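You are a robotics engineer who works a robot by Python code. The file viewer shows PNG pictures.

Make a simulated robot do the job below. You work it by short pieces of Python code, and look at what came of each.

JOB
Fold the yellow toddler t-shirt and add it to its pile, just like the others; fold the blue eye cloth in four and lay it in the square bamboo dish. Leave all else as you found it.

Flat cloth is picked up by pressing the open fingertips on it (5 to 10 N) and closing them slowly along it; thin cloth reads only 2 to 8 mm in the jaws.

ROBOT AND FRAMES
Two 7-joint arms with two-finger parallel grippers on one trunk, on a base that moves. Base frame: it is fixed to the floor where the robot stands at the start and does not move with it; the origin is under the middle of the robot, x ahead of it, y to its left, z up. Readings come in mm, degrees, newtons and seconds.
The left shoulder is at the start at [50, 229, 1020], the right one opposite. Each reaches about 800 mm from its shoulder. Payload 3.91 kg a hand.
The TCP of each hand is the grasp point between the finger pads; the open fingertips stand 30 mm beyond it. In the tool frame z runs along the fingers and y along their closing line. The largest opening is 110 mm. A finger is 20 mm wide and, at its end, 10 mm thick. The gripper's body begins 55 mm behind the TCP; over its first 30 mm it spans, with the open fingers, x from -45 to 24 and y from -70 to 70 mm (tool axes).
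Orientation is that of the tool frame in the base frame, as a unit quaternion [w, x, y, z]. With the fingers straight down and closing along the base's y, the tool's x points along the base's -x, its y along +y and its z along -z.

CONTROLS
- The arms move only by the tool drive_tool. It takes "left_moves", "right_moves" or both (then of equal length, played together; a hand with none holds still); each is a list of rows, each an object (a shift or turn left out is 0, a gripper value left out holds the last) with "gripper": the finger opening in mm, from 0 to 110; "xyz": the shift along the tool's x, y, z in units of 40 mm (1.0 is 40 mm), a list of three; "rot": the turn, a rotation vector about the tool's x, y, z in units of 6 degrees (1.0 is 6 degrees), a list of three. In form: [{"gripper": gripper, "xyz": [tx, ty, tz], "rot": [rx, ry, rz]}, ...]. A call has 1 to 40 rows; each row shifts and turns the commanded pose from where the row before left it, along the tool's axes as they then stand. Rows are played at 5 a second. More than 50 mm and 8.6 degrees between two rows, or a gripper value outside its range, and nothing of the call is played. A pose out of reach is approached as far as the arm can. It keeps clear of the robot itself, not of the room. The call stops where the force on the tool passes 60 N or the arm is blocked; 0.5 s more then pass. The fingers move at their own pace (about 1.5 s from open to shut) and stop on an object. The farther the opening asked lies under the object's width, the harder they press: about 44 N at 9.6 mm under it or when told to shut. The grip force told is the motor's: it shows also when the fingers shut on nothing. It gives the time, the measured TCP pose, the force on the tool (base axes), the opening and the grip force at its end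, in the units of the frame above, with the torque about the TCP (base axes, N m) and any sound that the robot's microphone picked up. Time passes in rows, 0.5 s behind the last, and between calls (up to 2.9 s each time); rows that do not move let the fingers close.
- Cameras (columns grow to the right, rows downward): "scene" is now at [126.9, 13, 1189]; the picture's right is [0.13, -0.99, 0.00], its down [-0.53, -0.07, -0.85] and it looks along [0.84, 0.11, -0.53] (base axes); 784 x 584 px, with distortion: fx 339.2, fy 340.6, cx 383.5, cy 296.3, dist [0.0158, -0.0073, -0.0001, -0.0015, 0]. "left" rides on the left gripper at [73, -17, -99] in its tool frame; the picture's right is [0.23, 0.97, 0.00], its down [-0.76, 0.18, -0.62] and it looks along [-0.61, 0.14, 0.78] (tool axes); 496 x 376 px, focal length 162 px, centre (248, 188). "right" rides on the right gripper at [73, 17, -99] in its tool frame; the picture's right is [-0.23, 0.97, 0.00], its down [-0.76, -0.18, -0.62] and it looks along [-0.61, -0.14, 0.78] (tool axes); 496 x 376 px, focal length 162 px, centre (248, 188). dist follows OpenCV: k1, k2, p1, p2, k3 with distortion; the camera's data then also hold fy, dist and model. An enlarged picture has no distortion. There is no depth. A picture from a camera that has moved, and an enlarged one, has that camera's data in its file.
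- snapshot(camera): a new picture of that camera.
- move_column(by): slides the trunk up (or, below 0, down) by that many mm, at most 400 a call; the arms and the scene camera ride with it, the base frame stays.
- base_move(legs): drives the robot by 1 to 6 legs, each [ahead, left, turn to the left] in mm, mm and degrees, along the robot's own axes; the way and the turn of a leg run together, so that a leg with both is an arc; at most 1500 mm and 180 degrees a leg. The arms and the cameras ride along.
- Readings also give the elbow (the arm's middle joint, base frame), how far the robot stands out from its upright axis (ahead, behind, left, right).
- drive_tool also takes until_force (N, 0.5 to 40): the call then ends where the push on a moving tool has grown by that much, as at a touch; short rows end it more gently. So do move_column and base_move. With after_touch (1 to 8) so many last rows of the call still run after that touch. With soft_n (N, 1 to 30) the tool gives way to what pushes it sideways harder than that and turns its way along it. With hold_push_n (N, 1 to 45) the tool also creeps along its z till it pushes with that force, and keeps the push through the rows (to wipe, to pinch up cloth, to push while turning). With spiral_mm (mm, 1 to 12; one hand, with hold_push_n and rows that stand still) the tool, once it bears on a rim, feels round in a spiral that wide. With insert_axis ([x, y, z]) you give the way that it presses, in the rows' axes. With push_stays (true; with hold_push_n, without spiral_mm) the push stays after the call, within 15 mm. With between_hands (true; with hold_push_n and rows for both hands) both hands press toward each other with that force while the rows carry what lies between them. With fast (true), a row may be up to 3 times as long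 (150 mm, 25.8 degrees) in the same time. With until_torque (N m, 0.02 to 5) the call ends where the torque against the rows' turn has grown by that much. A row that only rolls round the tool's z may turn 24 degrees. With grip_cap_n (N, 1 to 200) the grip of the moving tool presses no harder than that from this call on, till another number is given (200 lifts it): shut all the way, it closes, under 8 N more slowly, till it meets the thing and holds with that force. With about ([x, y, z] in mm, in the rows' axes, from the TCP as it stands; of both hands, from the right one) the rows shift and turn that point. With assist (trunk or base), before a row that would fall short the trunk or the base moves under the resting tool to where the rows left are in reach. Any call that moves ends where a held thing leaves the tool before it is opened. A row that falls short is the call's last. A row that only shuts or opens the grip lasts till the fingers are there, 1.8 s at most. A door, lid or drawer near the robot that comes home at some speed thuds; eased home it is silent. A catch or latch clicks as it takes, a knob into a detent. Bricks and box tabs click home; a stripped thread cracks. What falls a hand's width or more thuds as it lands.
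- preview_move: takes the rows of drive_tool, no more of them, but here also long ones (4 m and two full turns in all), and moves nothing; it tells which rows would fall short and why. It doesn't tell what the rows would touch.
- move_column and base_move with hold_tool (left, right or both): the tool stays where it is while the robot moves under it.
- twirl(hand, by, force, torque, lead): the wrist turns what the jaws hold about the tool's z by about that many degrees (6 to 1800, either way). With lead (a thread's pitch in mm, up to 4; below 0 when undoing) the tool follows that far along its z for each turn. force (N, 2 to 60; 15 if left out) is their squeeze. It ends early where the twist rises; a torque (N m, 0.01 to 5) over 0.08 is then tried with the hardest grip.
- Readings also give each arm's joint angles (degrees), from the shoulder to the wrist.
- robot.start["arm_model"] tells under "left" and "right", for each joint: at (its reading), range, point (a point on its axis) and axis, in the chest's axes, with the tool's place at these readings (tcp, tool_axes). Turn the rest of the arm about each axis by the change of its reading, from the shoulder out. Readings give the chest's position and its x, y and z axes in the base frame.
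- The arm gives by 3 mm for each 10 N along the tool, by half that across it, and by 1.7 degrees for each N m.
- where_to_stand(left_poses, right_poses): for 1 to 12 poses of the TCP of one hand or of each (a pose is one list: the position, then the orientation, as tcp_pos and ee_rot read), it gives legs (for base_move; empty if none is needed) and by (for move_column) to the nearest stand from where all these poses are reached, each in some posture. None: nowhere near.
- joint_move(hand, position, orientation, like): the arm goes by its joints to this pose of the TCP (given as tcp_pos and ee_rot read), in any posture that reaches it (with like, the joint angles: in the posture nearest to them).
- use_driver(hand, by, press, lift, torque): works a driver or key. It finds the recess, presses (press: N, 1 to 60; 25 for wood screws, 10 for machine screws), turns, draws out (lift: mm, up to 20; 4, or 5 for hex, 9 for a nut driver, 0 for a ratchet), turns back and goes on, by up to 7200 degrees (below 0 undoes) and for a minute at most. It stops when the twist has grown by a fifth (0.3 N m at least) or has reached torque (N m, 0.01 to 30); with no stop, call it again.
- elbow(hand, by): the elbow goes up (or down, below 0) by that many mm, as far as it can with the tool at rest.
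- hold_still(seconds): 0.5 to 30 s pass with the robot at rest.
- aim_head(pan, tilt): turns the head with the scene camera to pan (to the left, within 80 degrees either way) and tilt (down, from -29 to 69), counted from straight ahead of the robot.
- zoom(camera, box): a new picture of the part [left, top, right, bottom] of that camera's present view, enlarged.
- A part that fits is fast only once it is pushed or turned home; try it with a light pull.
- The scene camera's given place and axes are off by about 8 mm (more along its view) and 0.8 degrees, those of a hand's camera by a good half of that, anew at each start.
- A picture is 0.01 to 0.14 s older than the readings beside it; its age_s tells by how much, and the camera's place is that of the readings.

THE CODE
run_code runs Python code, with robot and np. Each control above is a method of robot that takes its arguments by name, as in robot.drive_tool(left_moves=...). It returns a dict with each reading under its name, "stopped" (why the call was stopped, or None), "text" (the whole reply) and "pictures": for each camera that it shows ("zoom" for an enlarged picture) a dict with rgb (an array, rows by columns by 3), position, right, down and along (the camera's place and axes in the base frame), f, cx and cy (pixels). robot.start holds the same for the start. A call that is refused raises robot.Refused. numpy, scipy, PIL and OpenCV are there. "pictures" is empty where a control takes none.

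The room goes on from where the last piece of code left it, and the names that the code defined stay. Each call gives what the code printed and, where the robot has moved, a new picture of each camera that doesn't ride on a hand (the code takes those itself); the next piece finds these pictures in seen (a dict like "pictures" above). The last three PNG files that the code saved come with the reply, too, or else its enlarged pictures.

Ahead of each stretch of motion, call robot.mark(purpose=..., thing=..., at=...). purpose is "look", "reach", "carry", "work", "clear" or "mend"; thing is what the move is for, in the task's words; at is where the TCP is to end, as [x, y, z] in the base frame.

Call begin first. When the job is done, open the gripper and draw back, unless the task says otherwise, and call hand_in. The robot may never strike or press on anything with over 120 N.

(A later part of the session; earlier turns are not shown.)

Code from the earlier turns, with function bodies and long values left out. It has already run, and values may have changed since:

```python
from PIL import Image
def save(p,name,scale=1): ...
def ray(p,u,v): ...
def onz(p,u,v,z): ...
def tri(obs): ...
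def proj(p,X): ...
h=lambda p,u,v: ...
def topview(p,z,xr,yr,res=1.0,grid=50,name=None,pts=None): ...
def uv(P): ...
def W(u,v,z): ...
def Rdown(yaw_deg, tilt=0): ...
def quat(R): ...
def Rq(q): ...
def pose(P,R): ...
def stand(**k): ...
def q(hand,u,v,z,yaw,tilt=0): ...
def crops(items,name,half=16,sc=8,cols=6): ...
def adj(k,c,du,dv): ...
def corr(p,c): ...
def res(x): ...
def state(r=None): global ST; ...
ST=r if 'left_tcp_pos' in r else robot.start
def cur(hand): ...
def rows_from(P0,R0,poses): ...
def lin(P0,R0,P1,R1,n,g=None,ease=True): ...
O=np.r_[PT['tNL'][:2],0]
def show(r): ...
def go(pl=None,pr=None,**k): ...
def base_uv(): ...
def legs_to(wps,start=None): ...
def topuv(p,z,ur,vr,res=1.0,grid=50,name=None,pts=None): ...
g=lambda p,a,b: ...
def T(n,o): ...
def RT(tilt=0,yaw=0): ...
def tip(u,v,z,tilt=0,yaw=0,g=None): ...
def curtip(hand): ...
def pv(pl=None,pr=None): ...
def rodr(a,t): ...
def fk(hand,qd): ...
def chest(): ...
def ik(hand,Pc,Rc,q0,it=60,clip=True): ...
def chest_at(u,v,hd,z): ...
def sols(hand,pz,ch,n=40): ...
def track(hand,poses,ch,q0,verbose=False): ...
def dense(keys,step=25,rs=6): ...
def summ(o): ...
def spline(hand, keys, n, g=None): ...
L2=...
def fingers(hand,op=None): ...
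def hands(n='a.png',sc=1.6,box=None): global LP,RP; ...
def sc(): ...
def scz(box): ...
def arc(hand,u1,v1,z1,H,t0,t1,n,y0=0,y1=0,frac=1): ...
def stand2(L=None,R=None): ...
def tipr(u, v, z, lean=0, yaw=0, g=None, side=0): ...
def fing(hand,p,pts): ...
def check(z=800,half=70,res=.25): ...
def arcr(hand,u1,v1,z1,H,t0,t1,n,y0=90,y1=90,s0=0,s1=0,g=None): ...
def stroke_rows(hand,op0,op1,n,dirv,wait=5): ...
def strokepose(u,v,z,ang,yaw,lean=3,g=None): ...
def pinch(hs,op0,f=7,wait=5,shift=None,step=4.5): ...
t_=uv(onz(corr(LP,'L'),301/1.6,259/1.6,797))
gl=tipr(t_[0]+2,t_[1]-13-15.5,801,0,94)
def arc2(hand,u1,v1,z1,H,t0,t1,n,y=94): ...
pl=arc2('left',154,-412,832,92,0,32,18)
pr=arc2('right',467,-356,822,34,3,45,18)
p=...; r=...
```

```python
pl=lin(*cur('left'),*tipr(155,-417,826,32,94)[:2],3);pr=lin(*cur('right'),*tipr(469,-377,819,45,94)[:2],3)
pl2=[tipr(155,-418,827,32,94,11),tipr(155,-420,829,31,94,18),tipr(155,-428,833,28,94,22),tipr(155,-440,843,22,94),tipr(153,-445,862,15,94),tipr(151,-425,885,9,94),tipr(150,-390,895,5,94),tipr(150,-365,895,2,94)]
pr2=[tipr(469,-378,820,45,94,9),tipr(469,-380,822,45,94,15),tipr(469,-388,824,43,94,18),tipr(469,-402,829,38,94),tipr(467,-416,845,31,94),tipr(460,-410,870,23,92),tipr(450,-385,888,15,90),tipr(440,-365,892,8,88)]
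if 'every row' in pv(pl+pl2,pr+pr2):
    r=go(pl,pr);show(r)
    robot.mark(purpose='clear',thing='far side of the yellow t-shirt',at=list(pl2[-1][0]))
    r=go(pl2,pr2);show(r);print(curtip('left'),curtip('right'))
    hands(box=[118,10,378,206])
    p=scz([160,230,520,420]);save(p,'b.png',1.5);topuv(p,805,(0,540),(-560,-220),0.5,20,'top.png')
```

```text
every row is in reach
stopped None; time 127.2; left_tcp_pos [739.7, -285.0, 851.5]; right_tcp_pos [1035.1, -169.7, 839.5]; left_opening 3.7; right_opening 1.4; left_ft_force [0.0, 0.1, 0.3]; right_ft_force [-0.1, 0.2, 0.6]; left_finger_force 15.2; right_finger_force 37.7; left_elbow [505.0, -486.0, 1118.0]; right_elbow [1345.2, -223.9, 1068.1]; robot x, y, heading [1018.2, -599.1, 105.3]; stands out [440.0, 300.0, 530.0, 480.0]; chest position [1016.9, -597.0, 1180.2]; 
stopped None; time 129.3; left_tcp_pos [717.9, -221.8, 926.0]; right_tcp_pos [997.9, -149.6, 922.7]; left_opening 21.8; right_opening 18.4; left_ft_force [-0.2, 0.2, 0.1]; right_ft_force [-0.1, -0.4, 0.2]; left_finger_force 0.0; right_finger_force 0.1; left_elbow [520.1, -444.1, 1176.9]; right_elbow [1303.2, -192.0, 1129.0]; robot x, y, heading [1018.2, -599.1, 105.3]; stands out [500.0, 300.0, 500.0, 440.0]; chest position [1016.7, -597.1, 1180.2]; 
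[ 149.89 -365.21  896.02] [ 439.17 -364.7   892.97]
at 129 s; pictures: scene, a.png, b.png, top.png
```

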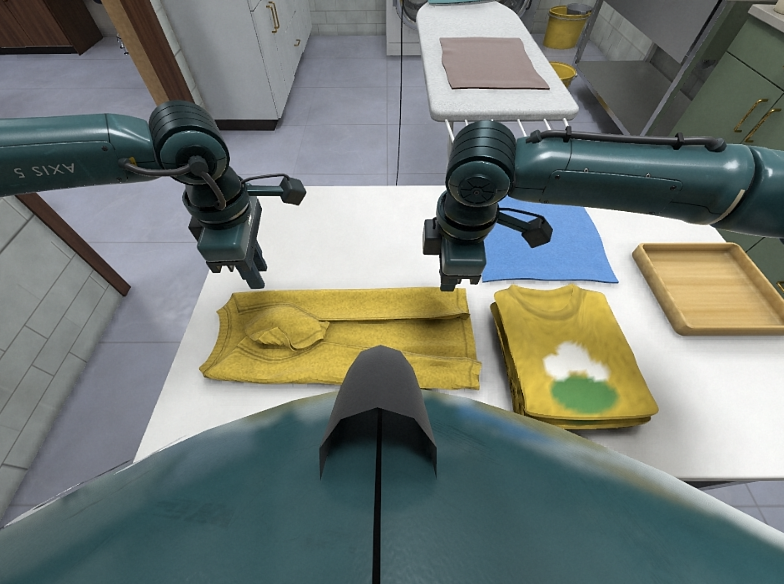

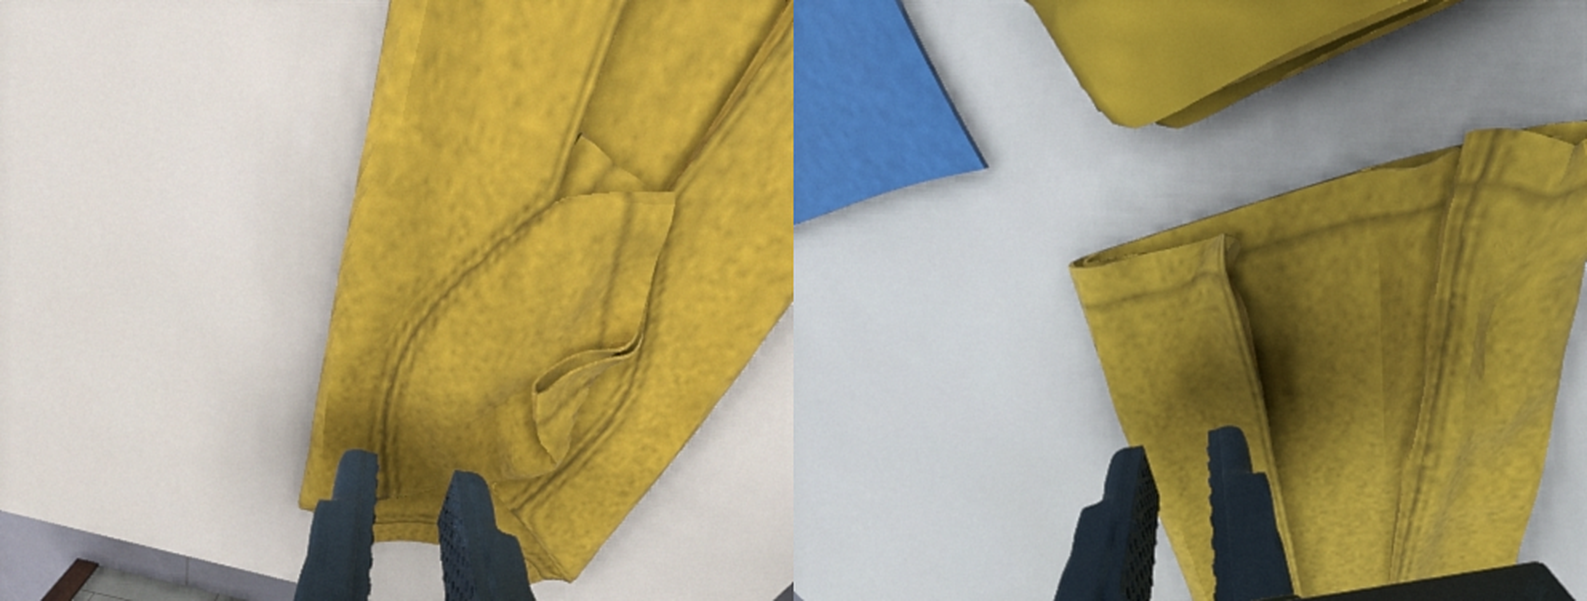

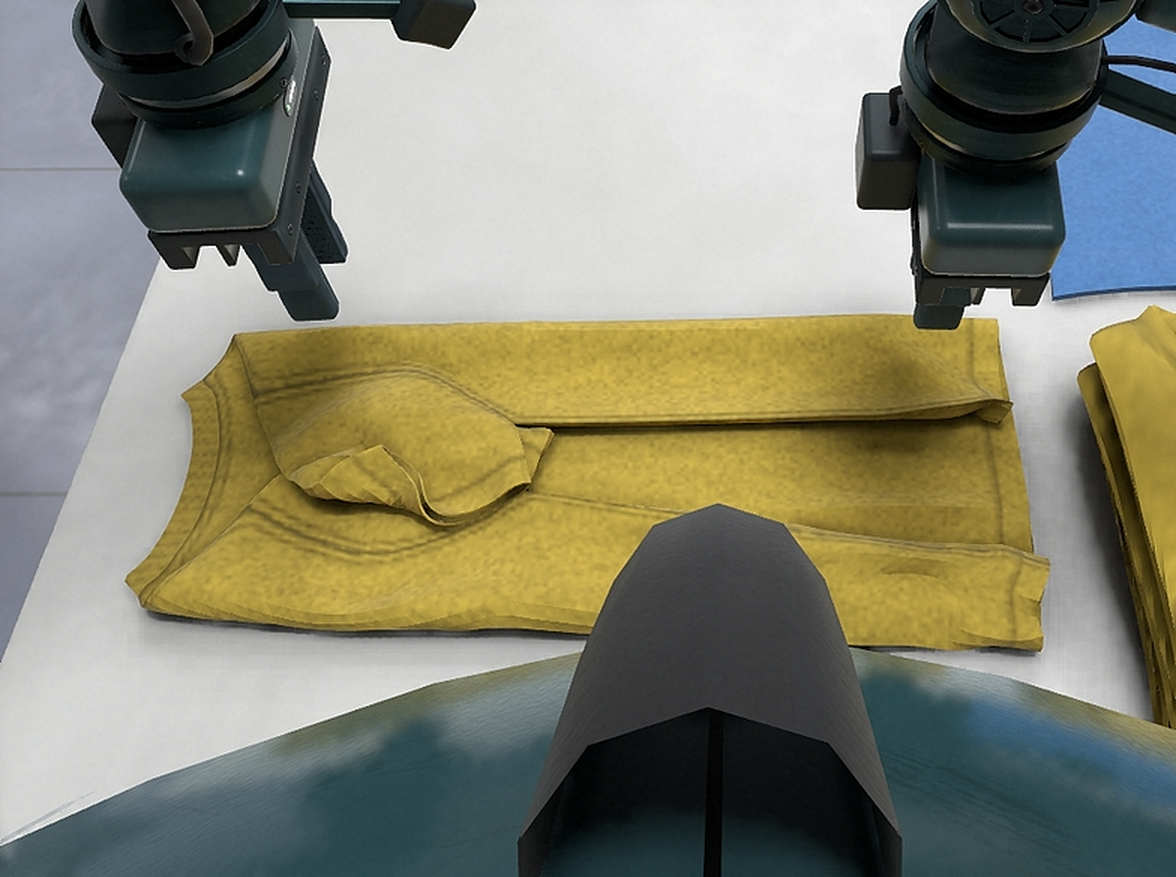

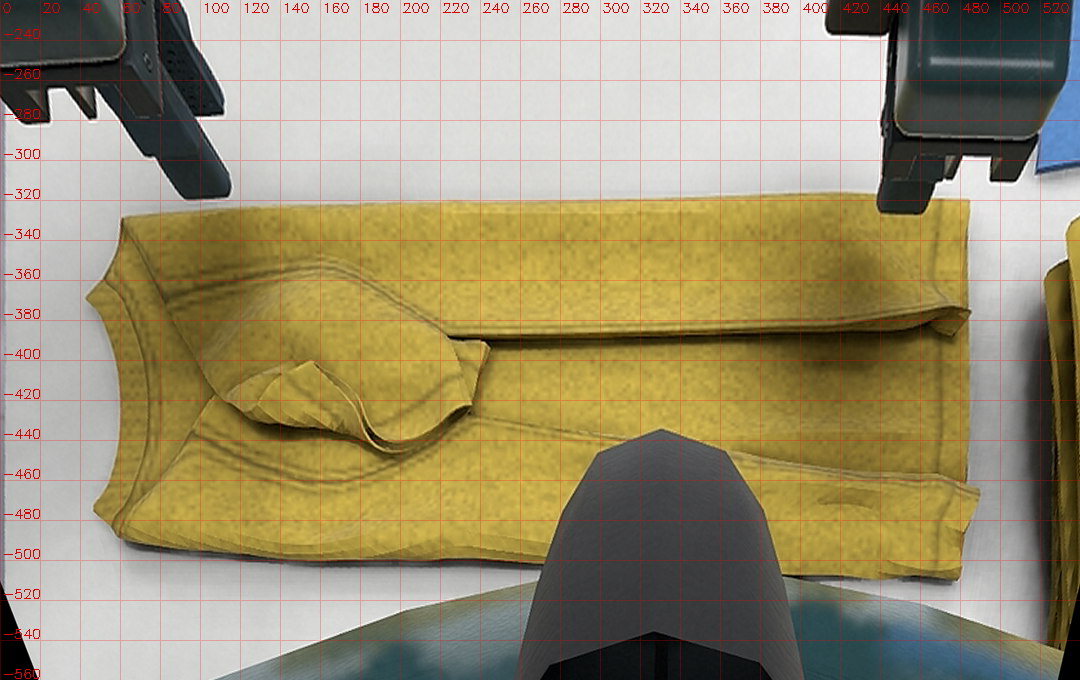

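```python
def segd(a,b,c,d):
    t=np.linspace(0,1,9)[:,None];P=a+(b-a)*t;e=d-c
    s=np.clip((P-c)@e/(e@e),0,1)[:,None];return np.linalg.norm(P-(c+e*s),axis=1).min()
def caps(hand,qv,ch):
    C,A=ch;P,R,pts,_=fk(hand,qv);w=lambda x:C+A@x
    return [(w(pts[1]),w(pts[3]),55),(w(pts[3]),w(pts[5]),48),(w(pts[5]),w(P-100*R[:,2]),50),(w(P-75*R[:,2]-10*R[:,0]-35*R[:,1]),w(P-75*R[:,2]-10*R[:,0]+35*R[:,1]),38),(w(P-105*R[:,2]+40*R[:,0]),w(P-102*R[:,2]+78*R[:,0]),25)]
def clear(ql,qr,ch):
    cl,cr=caps('left',ql,ch),caps('right',qr,ch);C,A=ch
    d=min(segd(a[0],a[1],b[0],b[1])-a[2]-b[2] for a in cl for b in cr)
    db=min(segd(a[0],a[1],C+A@np.array([0,0,150.]),C+A@np.array([0,0,-200.]))-a[2]-145 for a in cl[1:]+cr[1:])
    return d,db
def halfkeys(v,yaw,lean): return [tipr(468,v,803,0,yaw),tipr(420,v,920,0,yaw,None,-lean*.25),tipr(275,v,975,0,yaw,None,-lean*.5),tipr(140,v,920,0,yaw,None,-lean*.75),tipr(85,v,825,0,yaw,None,-lean)]
print(uv(O+tipr(0,0,0,0,0,None,-35)[1][:,2]))
```

```text
[-0.57  0.   -0.82]
at 129 s; pictures: none, as the robot has not moved
```

```python
import time
def halfkeys(v,yaw,lean): return [tipr(468,v,803,0,yaw),tipr(420,v,920,0,yaw,None,lean*.25),tipr(275,v,975,0,yaw,None,lean*.5),tipr(140,v,920,0,yaw,None,lean*.75),tipr(88,v,825,0,yaw,None,lean)]
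def quickreach(keys,hand,ch):
    C,A=ch;sh=C+A@np.array([50,229 if hand=='left' else -229,0])
    d=[np.linalg.norm(k[0]-190*k[1][:,2]-sh) for k in keys];return min(d),max(d)
t0=time.time()
for role,(vl,yl,vr,yr) in dict(Lfar=(-336,180,-490,0),Rfar=(-490,0,-336,180)).items():
  for lean in(20,35):
    ok=[]
    for bu in(280,310,343,380):
      for hd in(60,75,90,105,120,135):
        for z in(1080,1130,1180):
            ch=chest_at(bu,-808,hd,z);a=quickreach(halfkeys(vl,yl,lean),'left',ch);b=quickreach(halfkeys(vr,yr,lean),'right',ch)
            if min(a[0],b[0])>240 and max(a[1],b[1])<603: ok.append((bu,hd,z,round(max(a[1],b[1]))))
    print(role,lean,ok)
```

```text
Lfar 20 [(280, 75, 1080, 602), (280, 90, 1080, 596), (280, 90, 1130, 603), (310, 90, 1080, 593), (310, 90, 1130, 599)]
Lfar 35 []
Rfar 20 [(280, 105, 1080, 601), (280, 120, 1080, 569), (280, 120, 1130, 576), (280, 120, 1180, 588), (280, 135, 1080, 591), (280, 135, 1130, 598), (310, 120, 1080, 568), (310, 120, 1130, 574), (310, 120, 1180, 585), (310, 135, 1080, 572), (310, 135, 1130, 579), (310, 135, 1180, 590), (343, 120, 1080, 596), (343, 120, 1130, 602), (343, 135, 1080, 552), (343, 135, 1130, 559), (343, 135, 1180, 571), (380, 135, 1080, 567), (380, 135, 1130, 574), (380, 135, 1180, 584)]
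Rfar 35 [(280, 120, 1080, 588), (280, 120, 1130, 597), (280, 135, 1080, 591), (280, 135, 1130, 598), (310, 135, 1080, 572), (310, 135, 1130, 579), (310, 135, 1180, 590), (343, 135, 1080, 582), (343, 135, 1130, 591)]
at 129 s; pictures: none, as the robot has not moved
```

```python
lean=38
kl=halfkeys(-336,180,lean);kr=halfkeys(-490,0,lean)
for z in(1180,):
    c1=chest_at(343,-808,90,z);c2=chest_at(213,-808,90,z)
    A1=dense([(*cur('left'),None),tipr(300,-340,900,0,135),kl[0],kl[1],tipr(340,-336,965,0,180,None,lean*.45)],35,9);B1=dense([(*cur('right'),None),kr[0],kr[1],tipr(340,-490,965,0,0,None,lean*.45)],35,9)
    a=track('left',A1,c1,ST['left_joint angles']);b=track('right',B1,c1,ST['right_joint angles']);print(summ(a),'|',summ(b),clear(a[-1][3],b[-1][3],c1))
    A2=lin(*tipr(210,-336,965,0,180,None,lean*.45)[:2],*kl[3][:2],4)+lin(*kl[3][:2],*kl[4][:2],4);B2=lin(*tipr(210,-490,965,0,0,None,lean*.45)[:2],*kr[3][:2],4)+lin(*kr[3][:2],*kr[4][:2],4)
    a2=track('left',A2,c2,a[-1][3]);b2=track('right',B2,c2,b[-1][3]);print(summ(a2),'|',summ(b2),[np.round(clear(x[3],y[3],c2)).tolist() for x,y in zip(a2,b2)])
    print(a2[-1][3].round(),b2[-1][3].round(),a2[-1][4].round(),b2[-1][4].round())
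pz,d=strokepose(160,-374,812,-90,90,4);pz2,_=strokepose(160,-372,850,-90,90,4)
pl=spline('left',[pz2,pz],12,g=3);pr=spline('right',[tipr(455,-440,885,0,40),tipr(464,-490,850,0,0)],12,g=30)
if 'every row' in pv(pl,pr):
    robot.mark(purpose='work',thing='smooth the far sleeve tip of the yellow t-shirt',at=list(pz[0]))
    r=go(pl,pr);show(r)
    r=robot.drive_tool(left_moves=stroke_rows('left',3,93,12,d,6),hold_push_n=5);show(r);print(curtip('left'))
    hands(box=[108,20,388,232])
```

```text
err 0.000 margin 8 j2 at 11/19 elbowz>=1097 | err 0.001 margin 20 j4 at 12/18 elbowz>=1092 (np.float64(40.647882222226315), np.float64(73.66380028757095))
err 0.000 margin 42 j6 at 0/8 elbowz>=1080 | err 0.560 margin 0 j2 at 5/8 elbowz>=1050 [[38.0, 78.0], [34.0, 86.0], [30.0, 97.0], [26.0, 106.0], [22.0, 113.0], [11.0, 130.0], [4.0, 125.0], [-13.0, 116.0]]
[ 63.  48. -84.  90. -74.  53.  28.] [  63.  -23. -100.   46.   66. -115.   84.] [-232. -559. 1080.] [ 303. -513. 1050.]
every row is in reach
Traceback (most recent call last):
  File "code57", line 15, in <module>
    r=go(pl,pr);show(r)
  File "code13", line 19, in go
    r=robot.drive_tool(**a,**k);state(r);return r
Refused: row 5 steps farther than a row can; nothing moved
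at 129 s; pictures: scene
```

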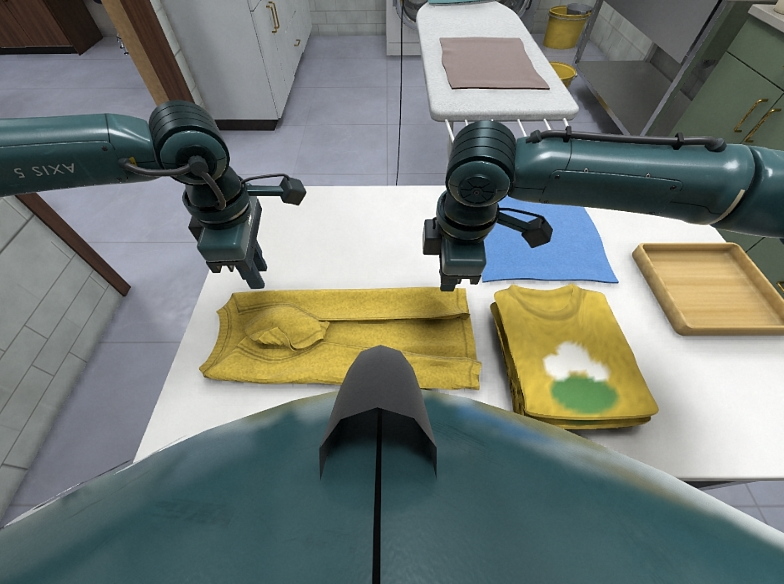

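```python
pl=spline('left',[pz2,pz],14,g=3);pr=spline('right',[tipr(455,-440,885,0,40),tipr(464,-490,850,0,0)],14,g=30)
r=go(pl,pr);show(r)
r=robot.drive_tool(left_moves=stroke_rows('left',3,93,12,d,6),hold_push_n=5);show(r);print(curtip('left'))
hands(box=[108,20,388,232])
for bu in(213,160,120):
  for lean in(25,32,38):
    c2=chest_at(bu,-808,90,1180);sh=343-bu
    mk=lambda v,y:dense([tipr(275-sh/2,v,965,0,y,None,lean*.45),tipr(140,v,920,0,y,None,lean*.75),tipr(88,v,825,0,y,None,lean)],30,6)
    a2=track('left',mk(-336,180),c2,a[-1][3]);b2=track('right',mk(-490,0),c2,b[-1][3])
    print(bu,lean,summ(a2),'|',summ(b2),np.round(clear(a2[-1][3],b2[-1][3],c2)))
```

```text
stopped None; time 132.8; left_tcp_pos [729.1, -224.2, 841.1]; right_tcp_pos [1054.2, -260.2, 878.2]; left_opening 2.0; right_opening 30.3; left_ft_force [-0.4, 0.0, 0.0]; right_ft_force [0.0, 0.4, 0.4]; left_finger_force 0.0; right_finger_force 0.0; left_elbow [539.0, -422.0, 1134.9]; right_elbow [1353.9, -227.0, 1072.1]; robot x, y, heading [1018.2, -599.1, 105.3]; stands out [500.0, 300.0, 480.0, 480.0]; chest position [1016.8, -597.0, 1179.9]; 
stopped None; time 137.2; left_tcp_pos [741.2, -267.7, 834.7]; right_tcp_pos [1054.3, -260.3, 878.3]; left_opening 90.4; right_opening 30.3; left_ft_force [-1.2, 0.6, 4.1]; right_ft_force [0.1, 0.4, 0.4]; left_finger_force 0.5; right_finger_force 0.0; left_elbow [526.0, -441.0, 1130.9]; right_elbow [1353.9, -227.0, 1072.1]; robot x, y, heading [1018.2, -599.1, 105.3]; stands out [460.0, 300.0, 500.0, 480.0]; chest position [1016.9, -597.2, 1179.9]; 
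[ 160.66 -418.53  804.76]
213 25 err 0.000 margin 36 j6 at 0/8 elbowz>=1105 | err 0.116 margin 0 j2 at 7/8 elbowz>=1073 [ 15. 121.]
213 32 err 0.000 margin 38 j6 at 0/8 elbowz>=1092 | err 0.351 margin 0 j2 at 5/8 elbowz>=1046 [ 11. 113.]
213 38 err 0.000 margin 40 j6 at 0/8 elbowz>=1080 | err 0.560 margin 0 j2 at 4/8 elbowz>=1050 [-13. 116.]
160 25 err 0.000 margin 36 j6 at 0/8 elbowz>=1099 | err 0.001 margin 6 j2 at 7/8 elbowz>=1120 [ 28. 104.]
160 32 err 0.000 margin 39 j6 at 0/8 elbowz>=1085 | err 0.001 margin 1 j2 at 7/8 elbowz>=1110 [ 23. 112.]
160 38 err 0.000 margin 40 j6 at 0/8 elbowz>=1073 | err 0.076 margin 0 j2 at 7/8 elbowz>=1077 [ 16. 121.]
120 25 err 0.000 margin 36 j2 at 0/7 elbowz>=1095 | err 0.001 margin 12 j2 at 6/7 elbowz>=1139 [33. 88.]
120 32 err 0.000 margin 38 j2 at 0/7 elbowz>=1080 | err 0.001 margin 7 j2 at 6/7 elbowz>=1130 [29. 94.]
120 38 err 0.000 margin 39 j2 at 0/7 elbowz>=1067 | err 0.001 margin 3 j2 at 6/7 elbowz>=1121 [ 25. 100.]
at 137 s; pictures: scene, a.png
```

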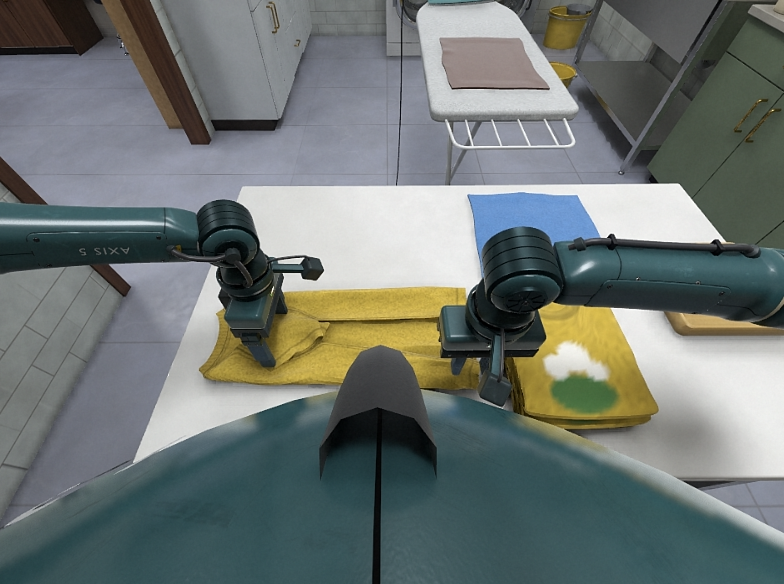

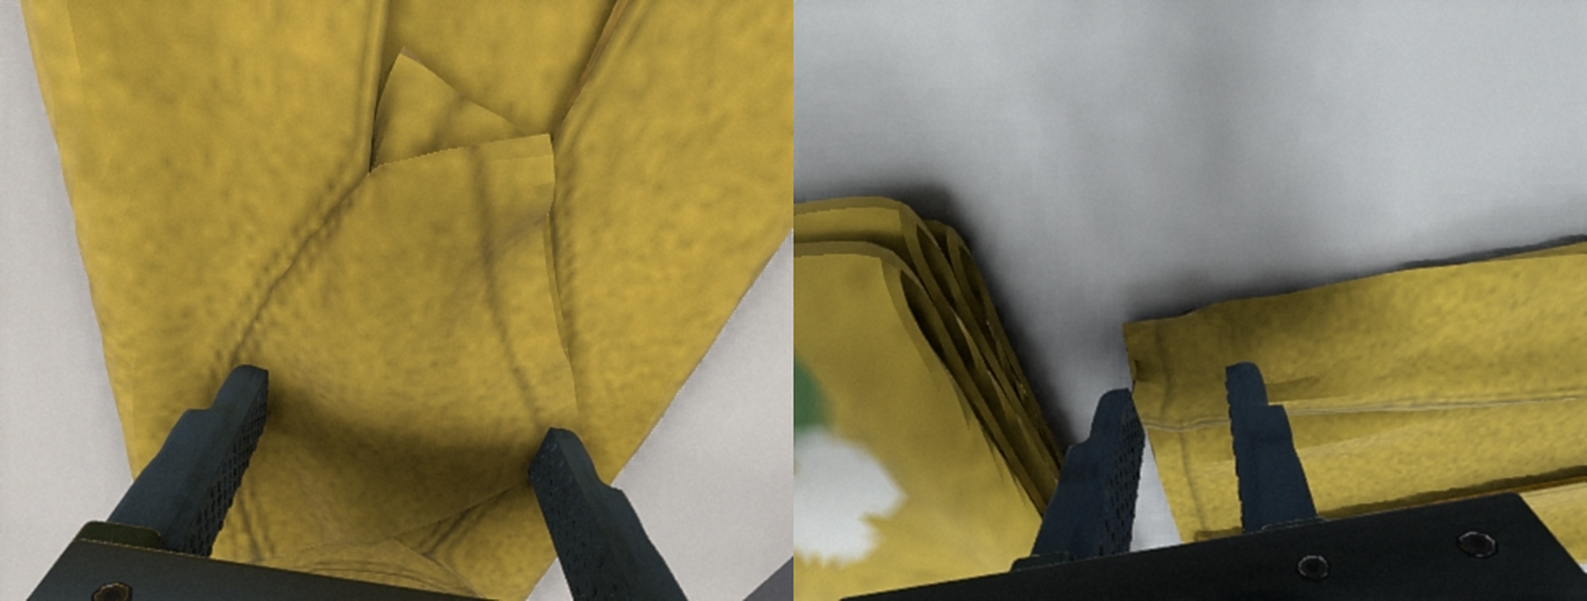

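```python
print('toe',uv(onz(corr(L2,'L'),368/2,87/2,20)),'knee1130',uv(onz(corr(L2,'L'),265/2,85/2,440)))
a_=curtip('left');pz,_=strokepose(a_[0],a_[1],845,-90,90,3)
pl=spline('left',[pz,tipr(290,-350,880,0,130),tipr(440,-338,865,0,175),tipr(462,-336,848,0,180)],17)
pl=[(p[0],p[1],None if i<3 else 30) for i,p in enumerate(pl)]
if 'every row' in pv(pl,None):
    robot.mark(purpose='reach',thing='hem corners of the yellow t-shirt',at=list(tipr(462,-336,803,0,180)[0]))
    r=go(pl,None);show(r);print(curtip('left'),curtip('right'))
    hands(box=[138,60,358,227]);check(804,70,.25);Image.open('top.png').save('b.png')
    p=scz([160,230,520,420]);topuv(p,805,(0,540),(-560,-220),0.5,20,'top.png')
```

```text
toe [ 459.83 -725.5    20.  ] knee1130 [ 451.61 -646.83  440.  ]
every row is in reach
stopped None; time 141.1; left_tcp_pos [1011.7, -112.8, 874.7]; right_tcp_pos [1054.1, -260.2, 878.3]; left_opening 29.6; right_opening 30.3; left_ft_force [-0.1, 0.3, -0.1]; right_ft_force [0.0, 0.4, 0.6]; left_finger_force 0.0; right_finger_force 0.1; left_elbow [789.1, -305.0, 1120.2]; right_elbow [1354.0, -226.0, 1070.9]; robot x, y, heading [1018.2, -599.1, 105.3]; stands out [570.0, 300.0, 300.0, 480.0]; chest position [1017.0, -597.1, 1178.5]; 
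[ 461.82 -337.01  844.7 ] [ 464.77 -489.88  848.3 ]
at 141 s; pictures: scene, a.png, b.png, top.png
```

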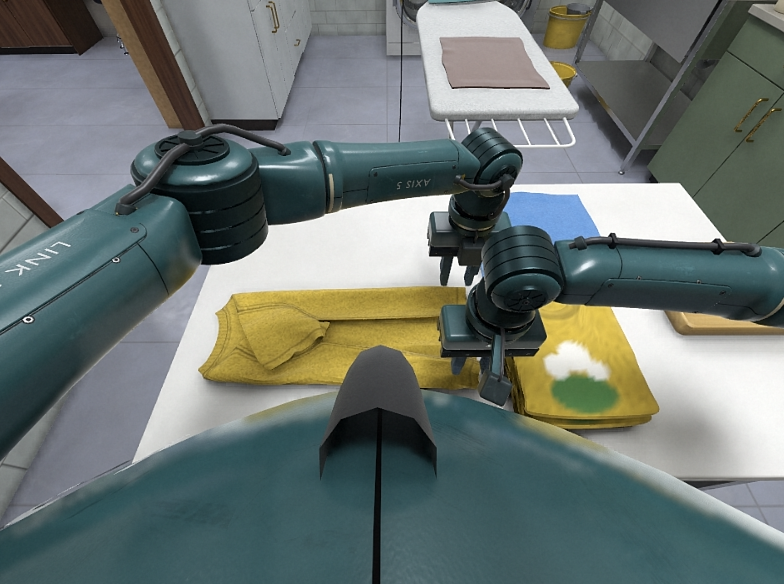

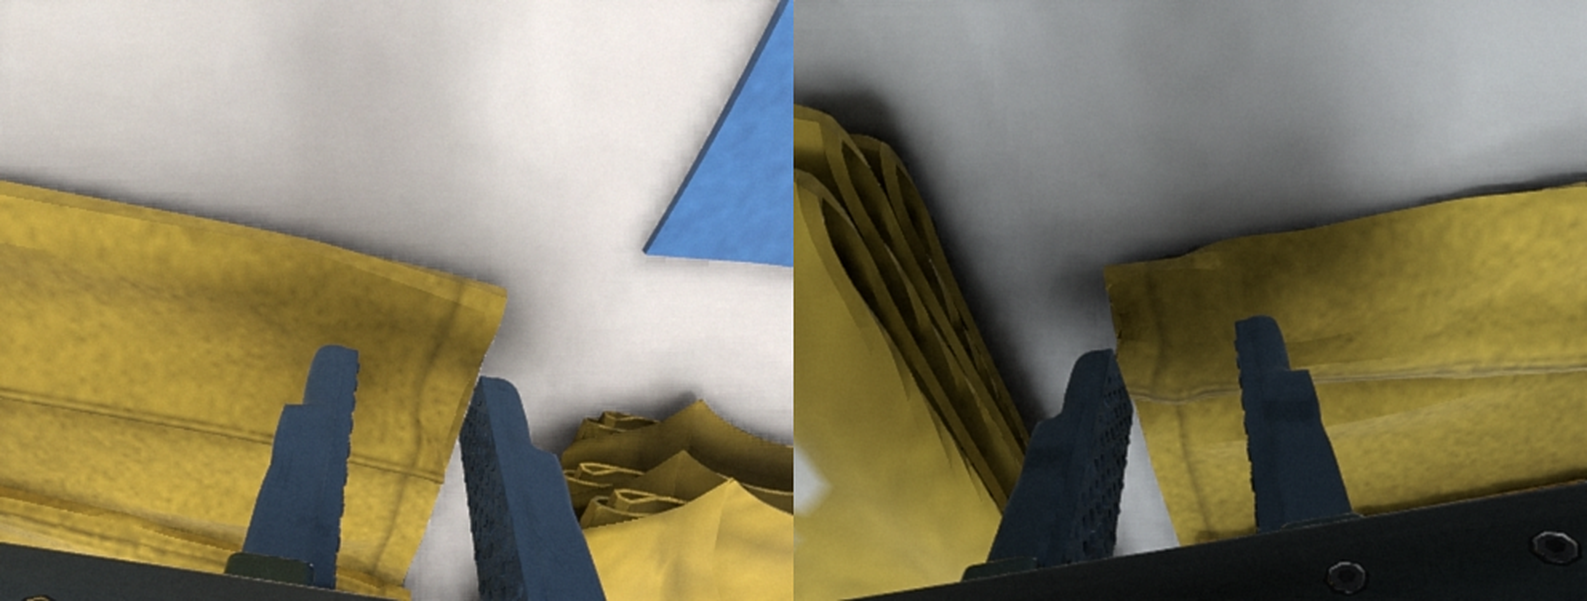

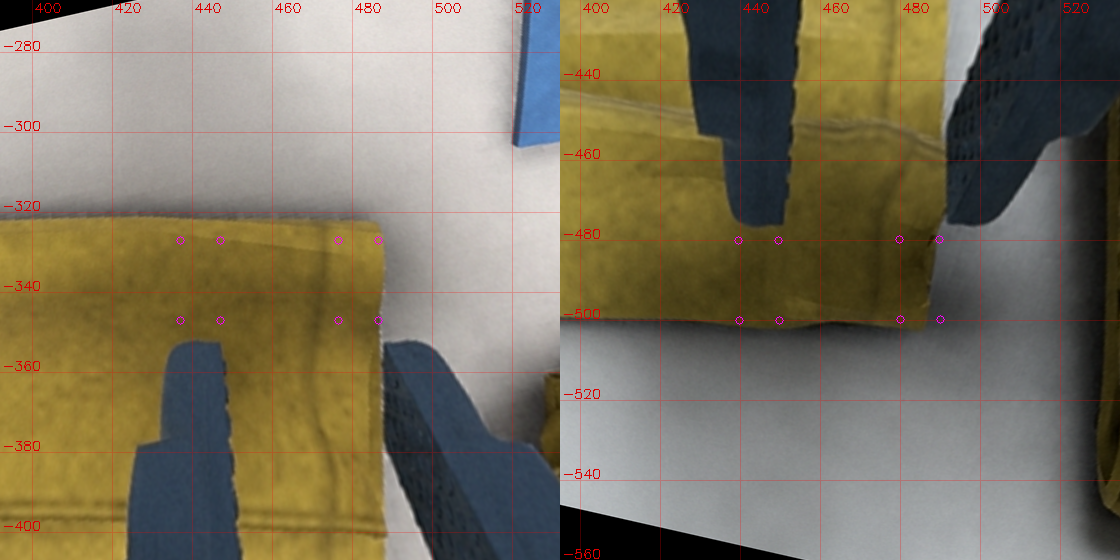

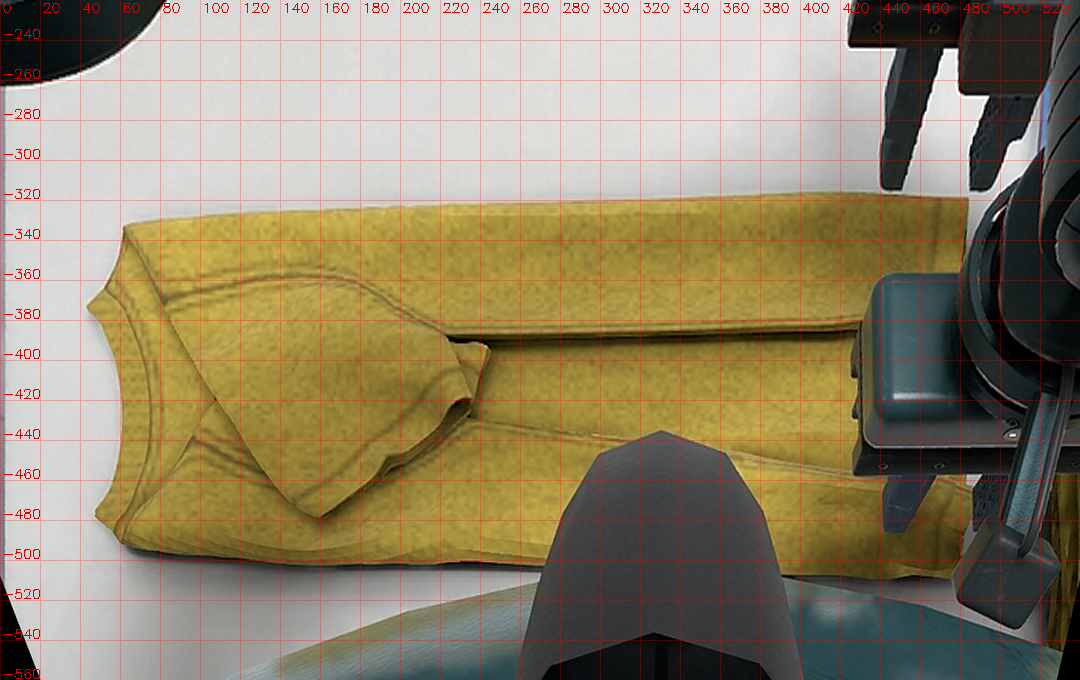

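```python
r=go(lin(*cur('left'),*tipr(462,-337,808,0,180)[:2],4,g=34),lin(*cur('right'),*tipr(461,-487,811,0,0)[:2],4,g=34));show(r)
pinch(['left','right'],34,f=8,wait=6,shift=dict(left=(-4,0),right=(-4,0)),step=4.6)
hands(box=[168,100,328,220])
p=scz([160,230,520,420]);topuv(p,805,(0,540),(-560,-220),0.5,20,'top.png');
```

```text
stopped None; time 142.4; left_tcp_pos [1011.5, -112.8, 838.0]; right_tcp_pos [1049.9, -258.7, 841.2]; left_opening 33.7; right_opening 34.3; left_ft_force [-0.1, 0.2, 0.0]; right_ft_force [0.1, 0.4, 0.4]; left_finger_force 0.0; right_finger_force 0.0; left_elbow [797.0, -309.2, 1101.1]; right_elbow [1349.0, -232.1, 1054.0]; robot x, y, heading [1018.2, -599.1, 105.3]; stands out [570.0, 300.0, 300.0, 470.0]; chest position [1017.0, -597.1, 1178.5]; 
stopped None; time 152.3; left_tcp_pos [1008.7, -114.3, 830.0]; right_tcp_pos [1046.4, -259.1, 835.7]; left_opening 3.7; right_opening 3.4; left_ft_force [0.7, -0.2, 8.2]; right_ft_force [1.5, 1.5, 7.9]; left_finger_force 44.3; right_finger_force 37.5; left_elbow [793.9, -309.9, 1097.0]; right_elbow [1345.0, -232.0, 1050.0]; robot x, y, heading [1018.2, -599.1, 105.3]; stands out [570.0, 300.0, 300.0, 470.0]; chest position [1016.9, -598.0, 1178.6]; 
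[ 458.64 -337.23  800.  ] [ 457.77 -486.94  805.7 ]
at 152 s; pictures: scene, a.png, top.png
```

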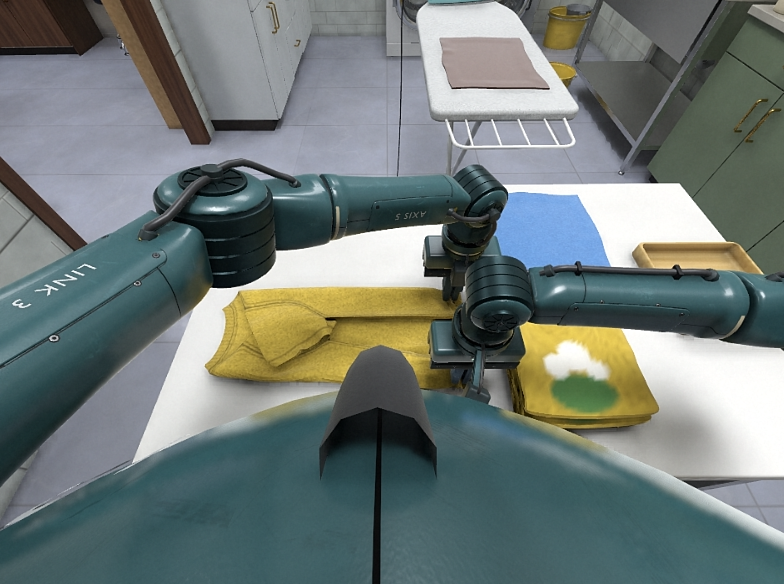

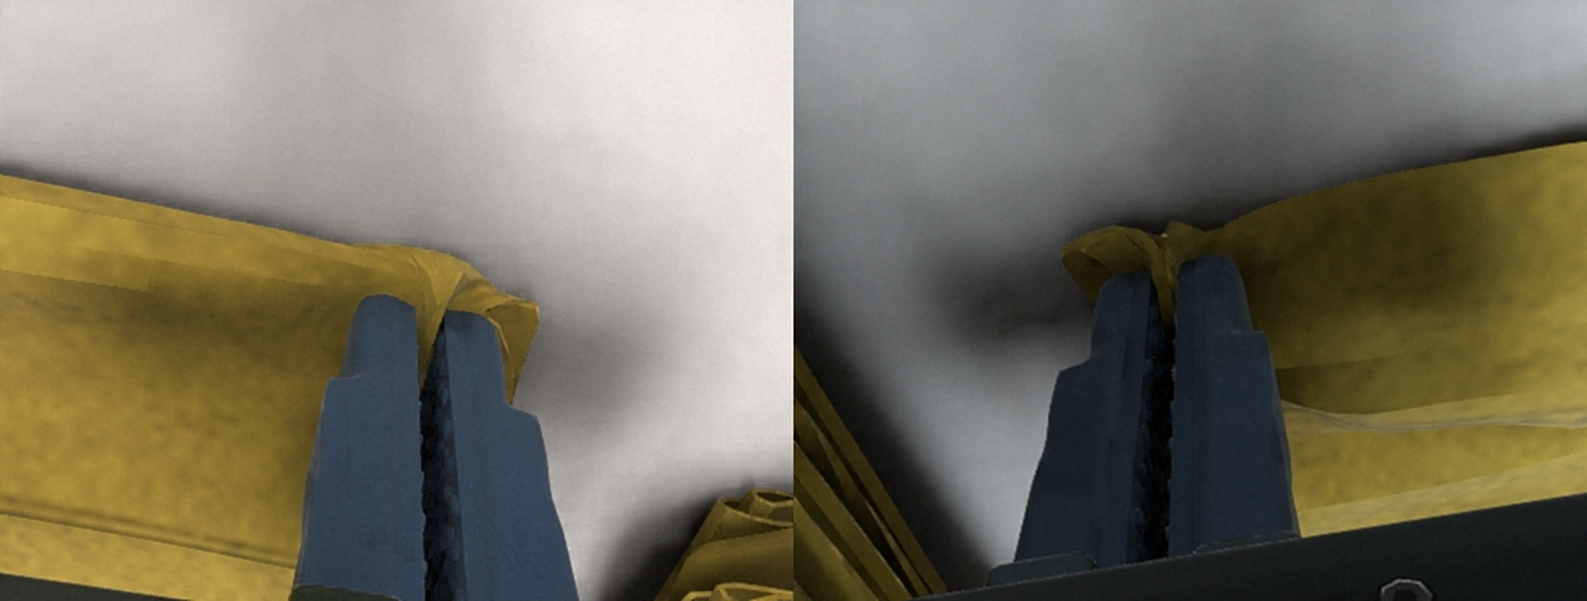

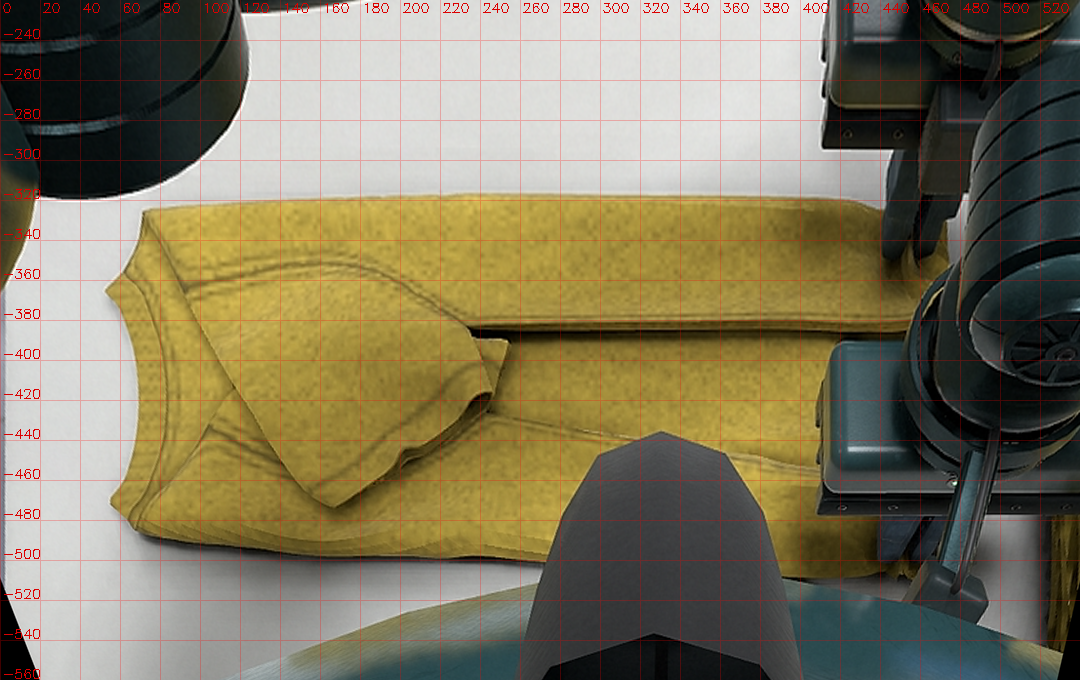

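```python
pl=spline('left',[tipr(448,-336,850,0,180,None,3),tipr(420,-335,902,0,180,None,8),tipr(385,-333,932,0,180,None,12)],10,g=0)
pr=spline('right',[tipr(447,-486,854,0,0,None,3),tipr(419,-485,906,0,0,None,8),tipr(384,-483,936,0,0,None,12)],10,g=0)
if 'every row' in pv(pl,pr):
    robot.mark(purpose='work',thing='fold the yellow t-shirt in half, hem to shoulders',at=list(tipr(125,-479,828,0,0,None,33)[0]))
    r=go(pl,pr);show(r)
    p=scz([160,200,520,420]);save(p,'b.png',1.3);hands(box=[108,20,388,232])
```

```text
every row is in reach
stopped None; time 154.8; left_tcp_pos [929.1, -130.4, 958.7]; right_tcp_pos [967.7, -276.2, 962.1]; left_opening 3.4; right_opening 3.4; left_ft_force [-0.2, -0.1, -0.2]; right_ft_force [0.1, 0.7, 0.4]; left_finger_force 43.7; right_finger_force 36.9; left_elbow [655.9, -327.0, 1152.1]; right_elbow [1210.1, -177.8, 1162.2]; robot x, y, heading [1018.2, -599.1, 105.3]; stands out [580.0, 300.0, 330.0, 350.0]; chest position [1017.0, -597.0, 1179.4];
at 155 s; pictures: scene, b.png, a.png
```

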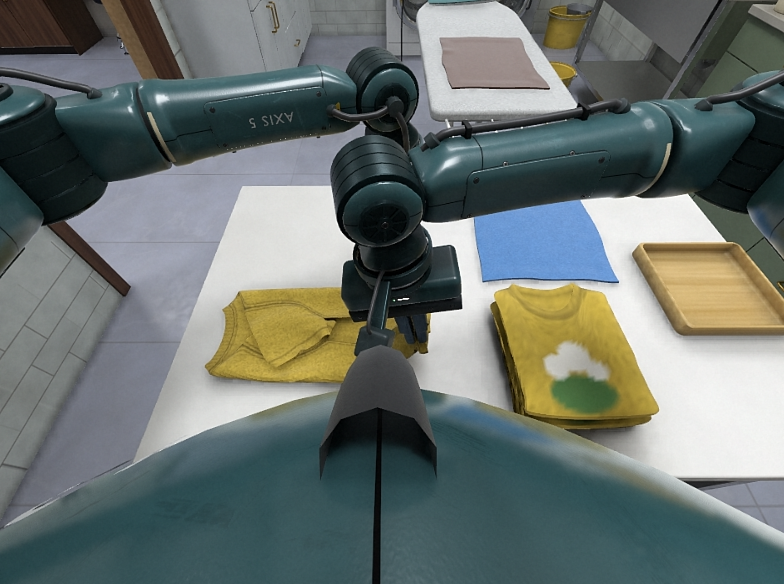

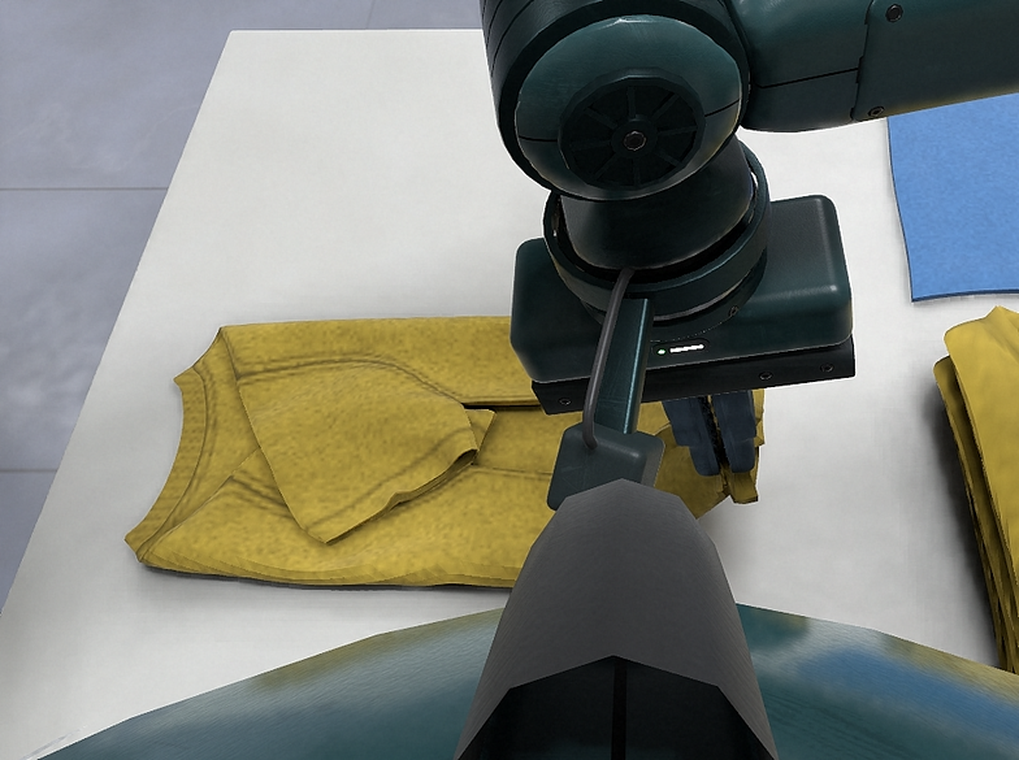

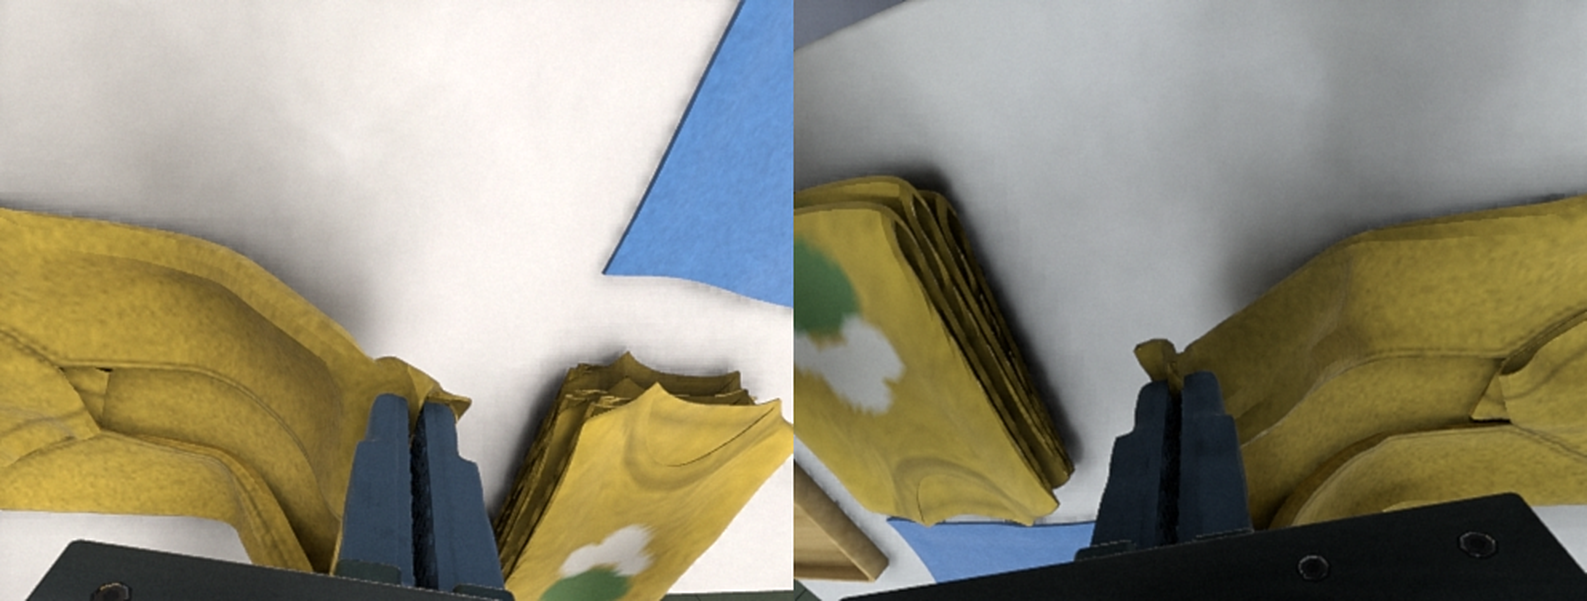

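```python
bu,bv,bh=base_uv()
r=robot.base_move(legs=legs_to([(bu-200,bv+2,bh)]));show(r);print(base_uv(),curtip('left'),curtip('right'))
for lean in(35,32,28,24):
    pl=spline('left',[tipr(152,-330,885,0,180,None,12+(lean-12)*.55),tipr(135,-329,834,0,180,None,lean)],9,g=0)
    pr=spline('right',[tipr(151,-480,889,0,0,None,12+(lean-12)*.55),tipr(134,-479,838,0,0,None,lean)],9,g=0)
    if 'every row' in pv(pl+[tipr(105,-329,826,0,180,None,lean)],pr+[tipr(105,-479,830,0,0,None,lean)]):
        r=go(pl,pr);show(r);print(lean,curtip('left'),curtip('right'))
        hands(box=[108,20,388,232]);break
```

```text
stopped stopped in leg 1: the robot was blocked (the scanner: something stands in the base's way); the commanded pose is now the measured one; time 159.3; left_tcp_pos [858.9, -149.2, 958.0]; right_tcp_pos [896.8, -294.9, 961.6]; left_opening 3.4; right_opening 3.4; left_ft_force [-0.1, -0.3, 0.0]; right_ft_force [-0.1, 0.5, 0.1]; left_finger_force 43.7; right_finger_force 36.5; left_elbow [586.1, -345.8, 1152.0]; right_elbow [1139.0, -197.0, 1161.1]; robot x, y, heading [943.1, -613.4, 105.3]; stands out [580.0, 300.0, 330.0, 350.0]; chest position [946.4, -615.6, 1179.4]; 
(np.float64(266.6944470449895), np.float64(-802.7354485656061), np.float64(90.38120814458661)) [ 310.96 -332.54  928.63] [ 310.2  -483.14  932.26]
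right hand would fall short: row 7, 8, 9, 10 (row 7: joint 2, 6 at its end (1 is at the shoulder); short by 12.0 mm and 2.0 degrees; no clear posture reaches the last pose from here; it does with the base 0.0 mm ahead and 100.0 to the left; it does with the tool turned by [-8.0, 29.0, 0.0] degrees about the base axes; with assist the robot looks for a place from which the rows are in reach)
right hand would fall short: row 7, 8, 9, 10 (row 7: joint 2 at its end (1 is at the shoulder); short by 7.0 mm and 1.0 degrees; no clear posture reaches the last pose from here; it does with the base 0.0 mm ahead and 100.0 to the left; it does with the tool turned by [-8.0, 29.0, 0.0] degrees about the base axes; with assist the robot looks for a place from which the rows are in reach)
right hand would fall short: row 8, 9, 10 (row 8: the arm would meet the robot's body; short by 19.0 mm and 2.0 degrees; no clear posture reaches the last pose from here; it does with the base 71.0 mm ahead and 71.0 to the left; it does with the tool turned by [-24.0, 16.0, -10.0] degrees about the base axes; with assist the robot looks for a place from which the rows are in reach)
right hand would fall short: row 8, 9, 10 (row 8: joint 2 at its end (1 is at the shoulder); short by 3.0 mm and 0.0 degrees; no clear posture reaches the last pose from here; it does with the base 71.0 mm ahead and 71.0 to the left; it does with the tool turned by [-4.0, 14.0, 0.0] degrees about the base axes; with assist the robot looks for a place from which the rows are in reach)
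at 159 s; pictures: scene
```

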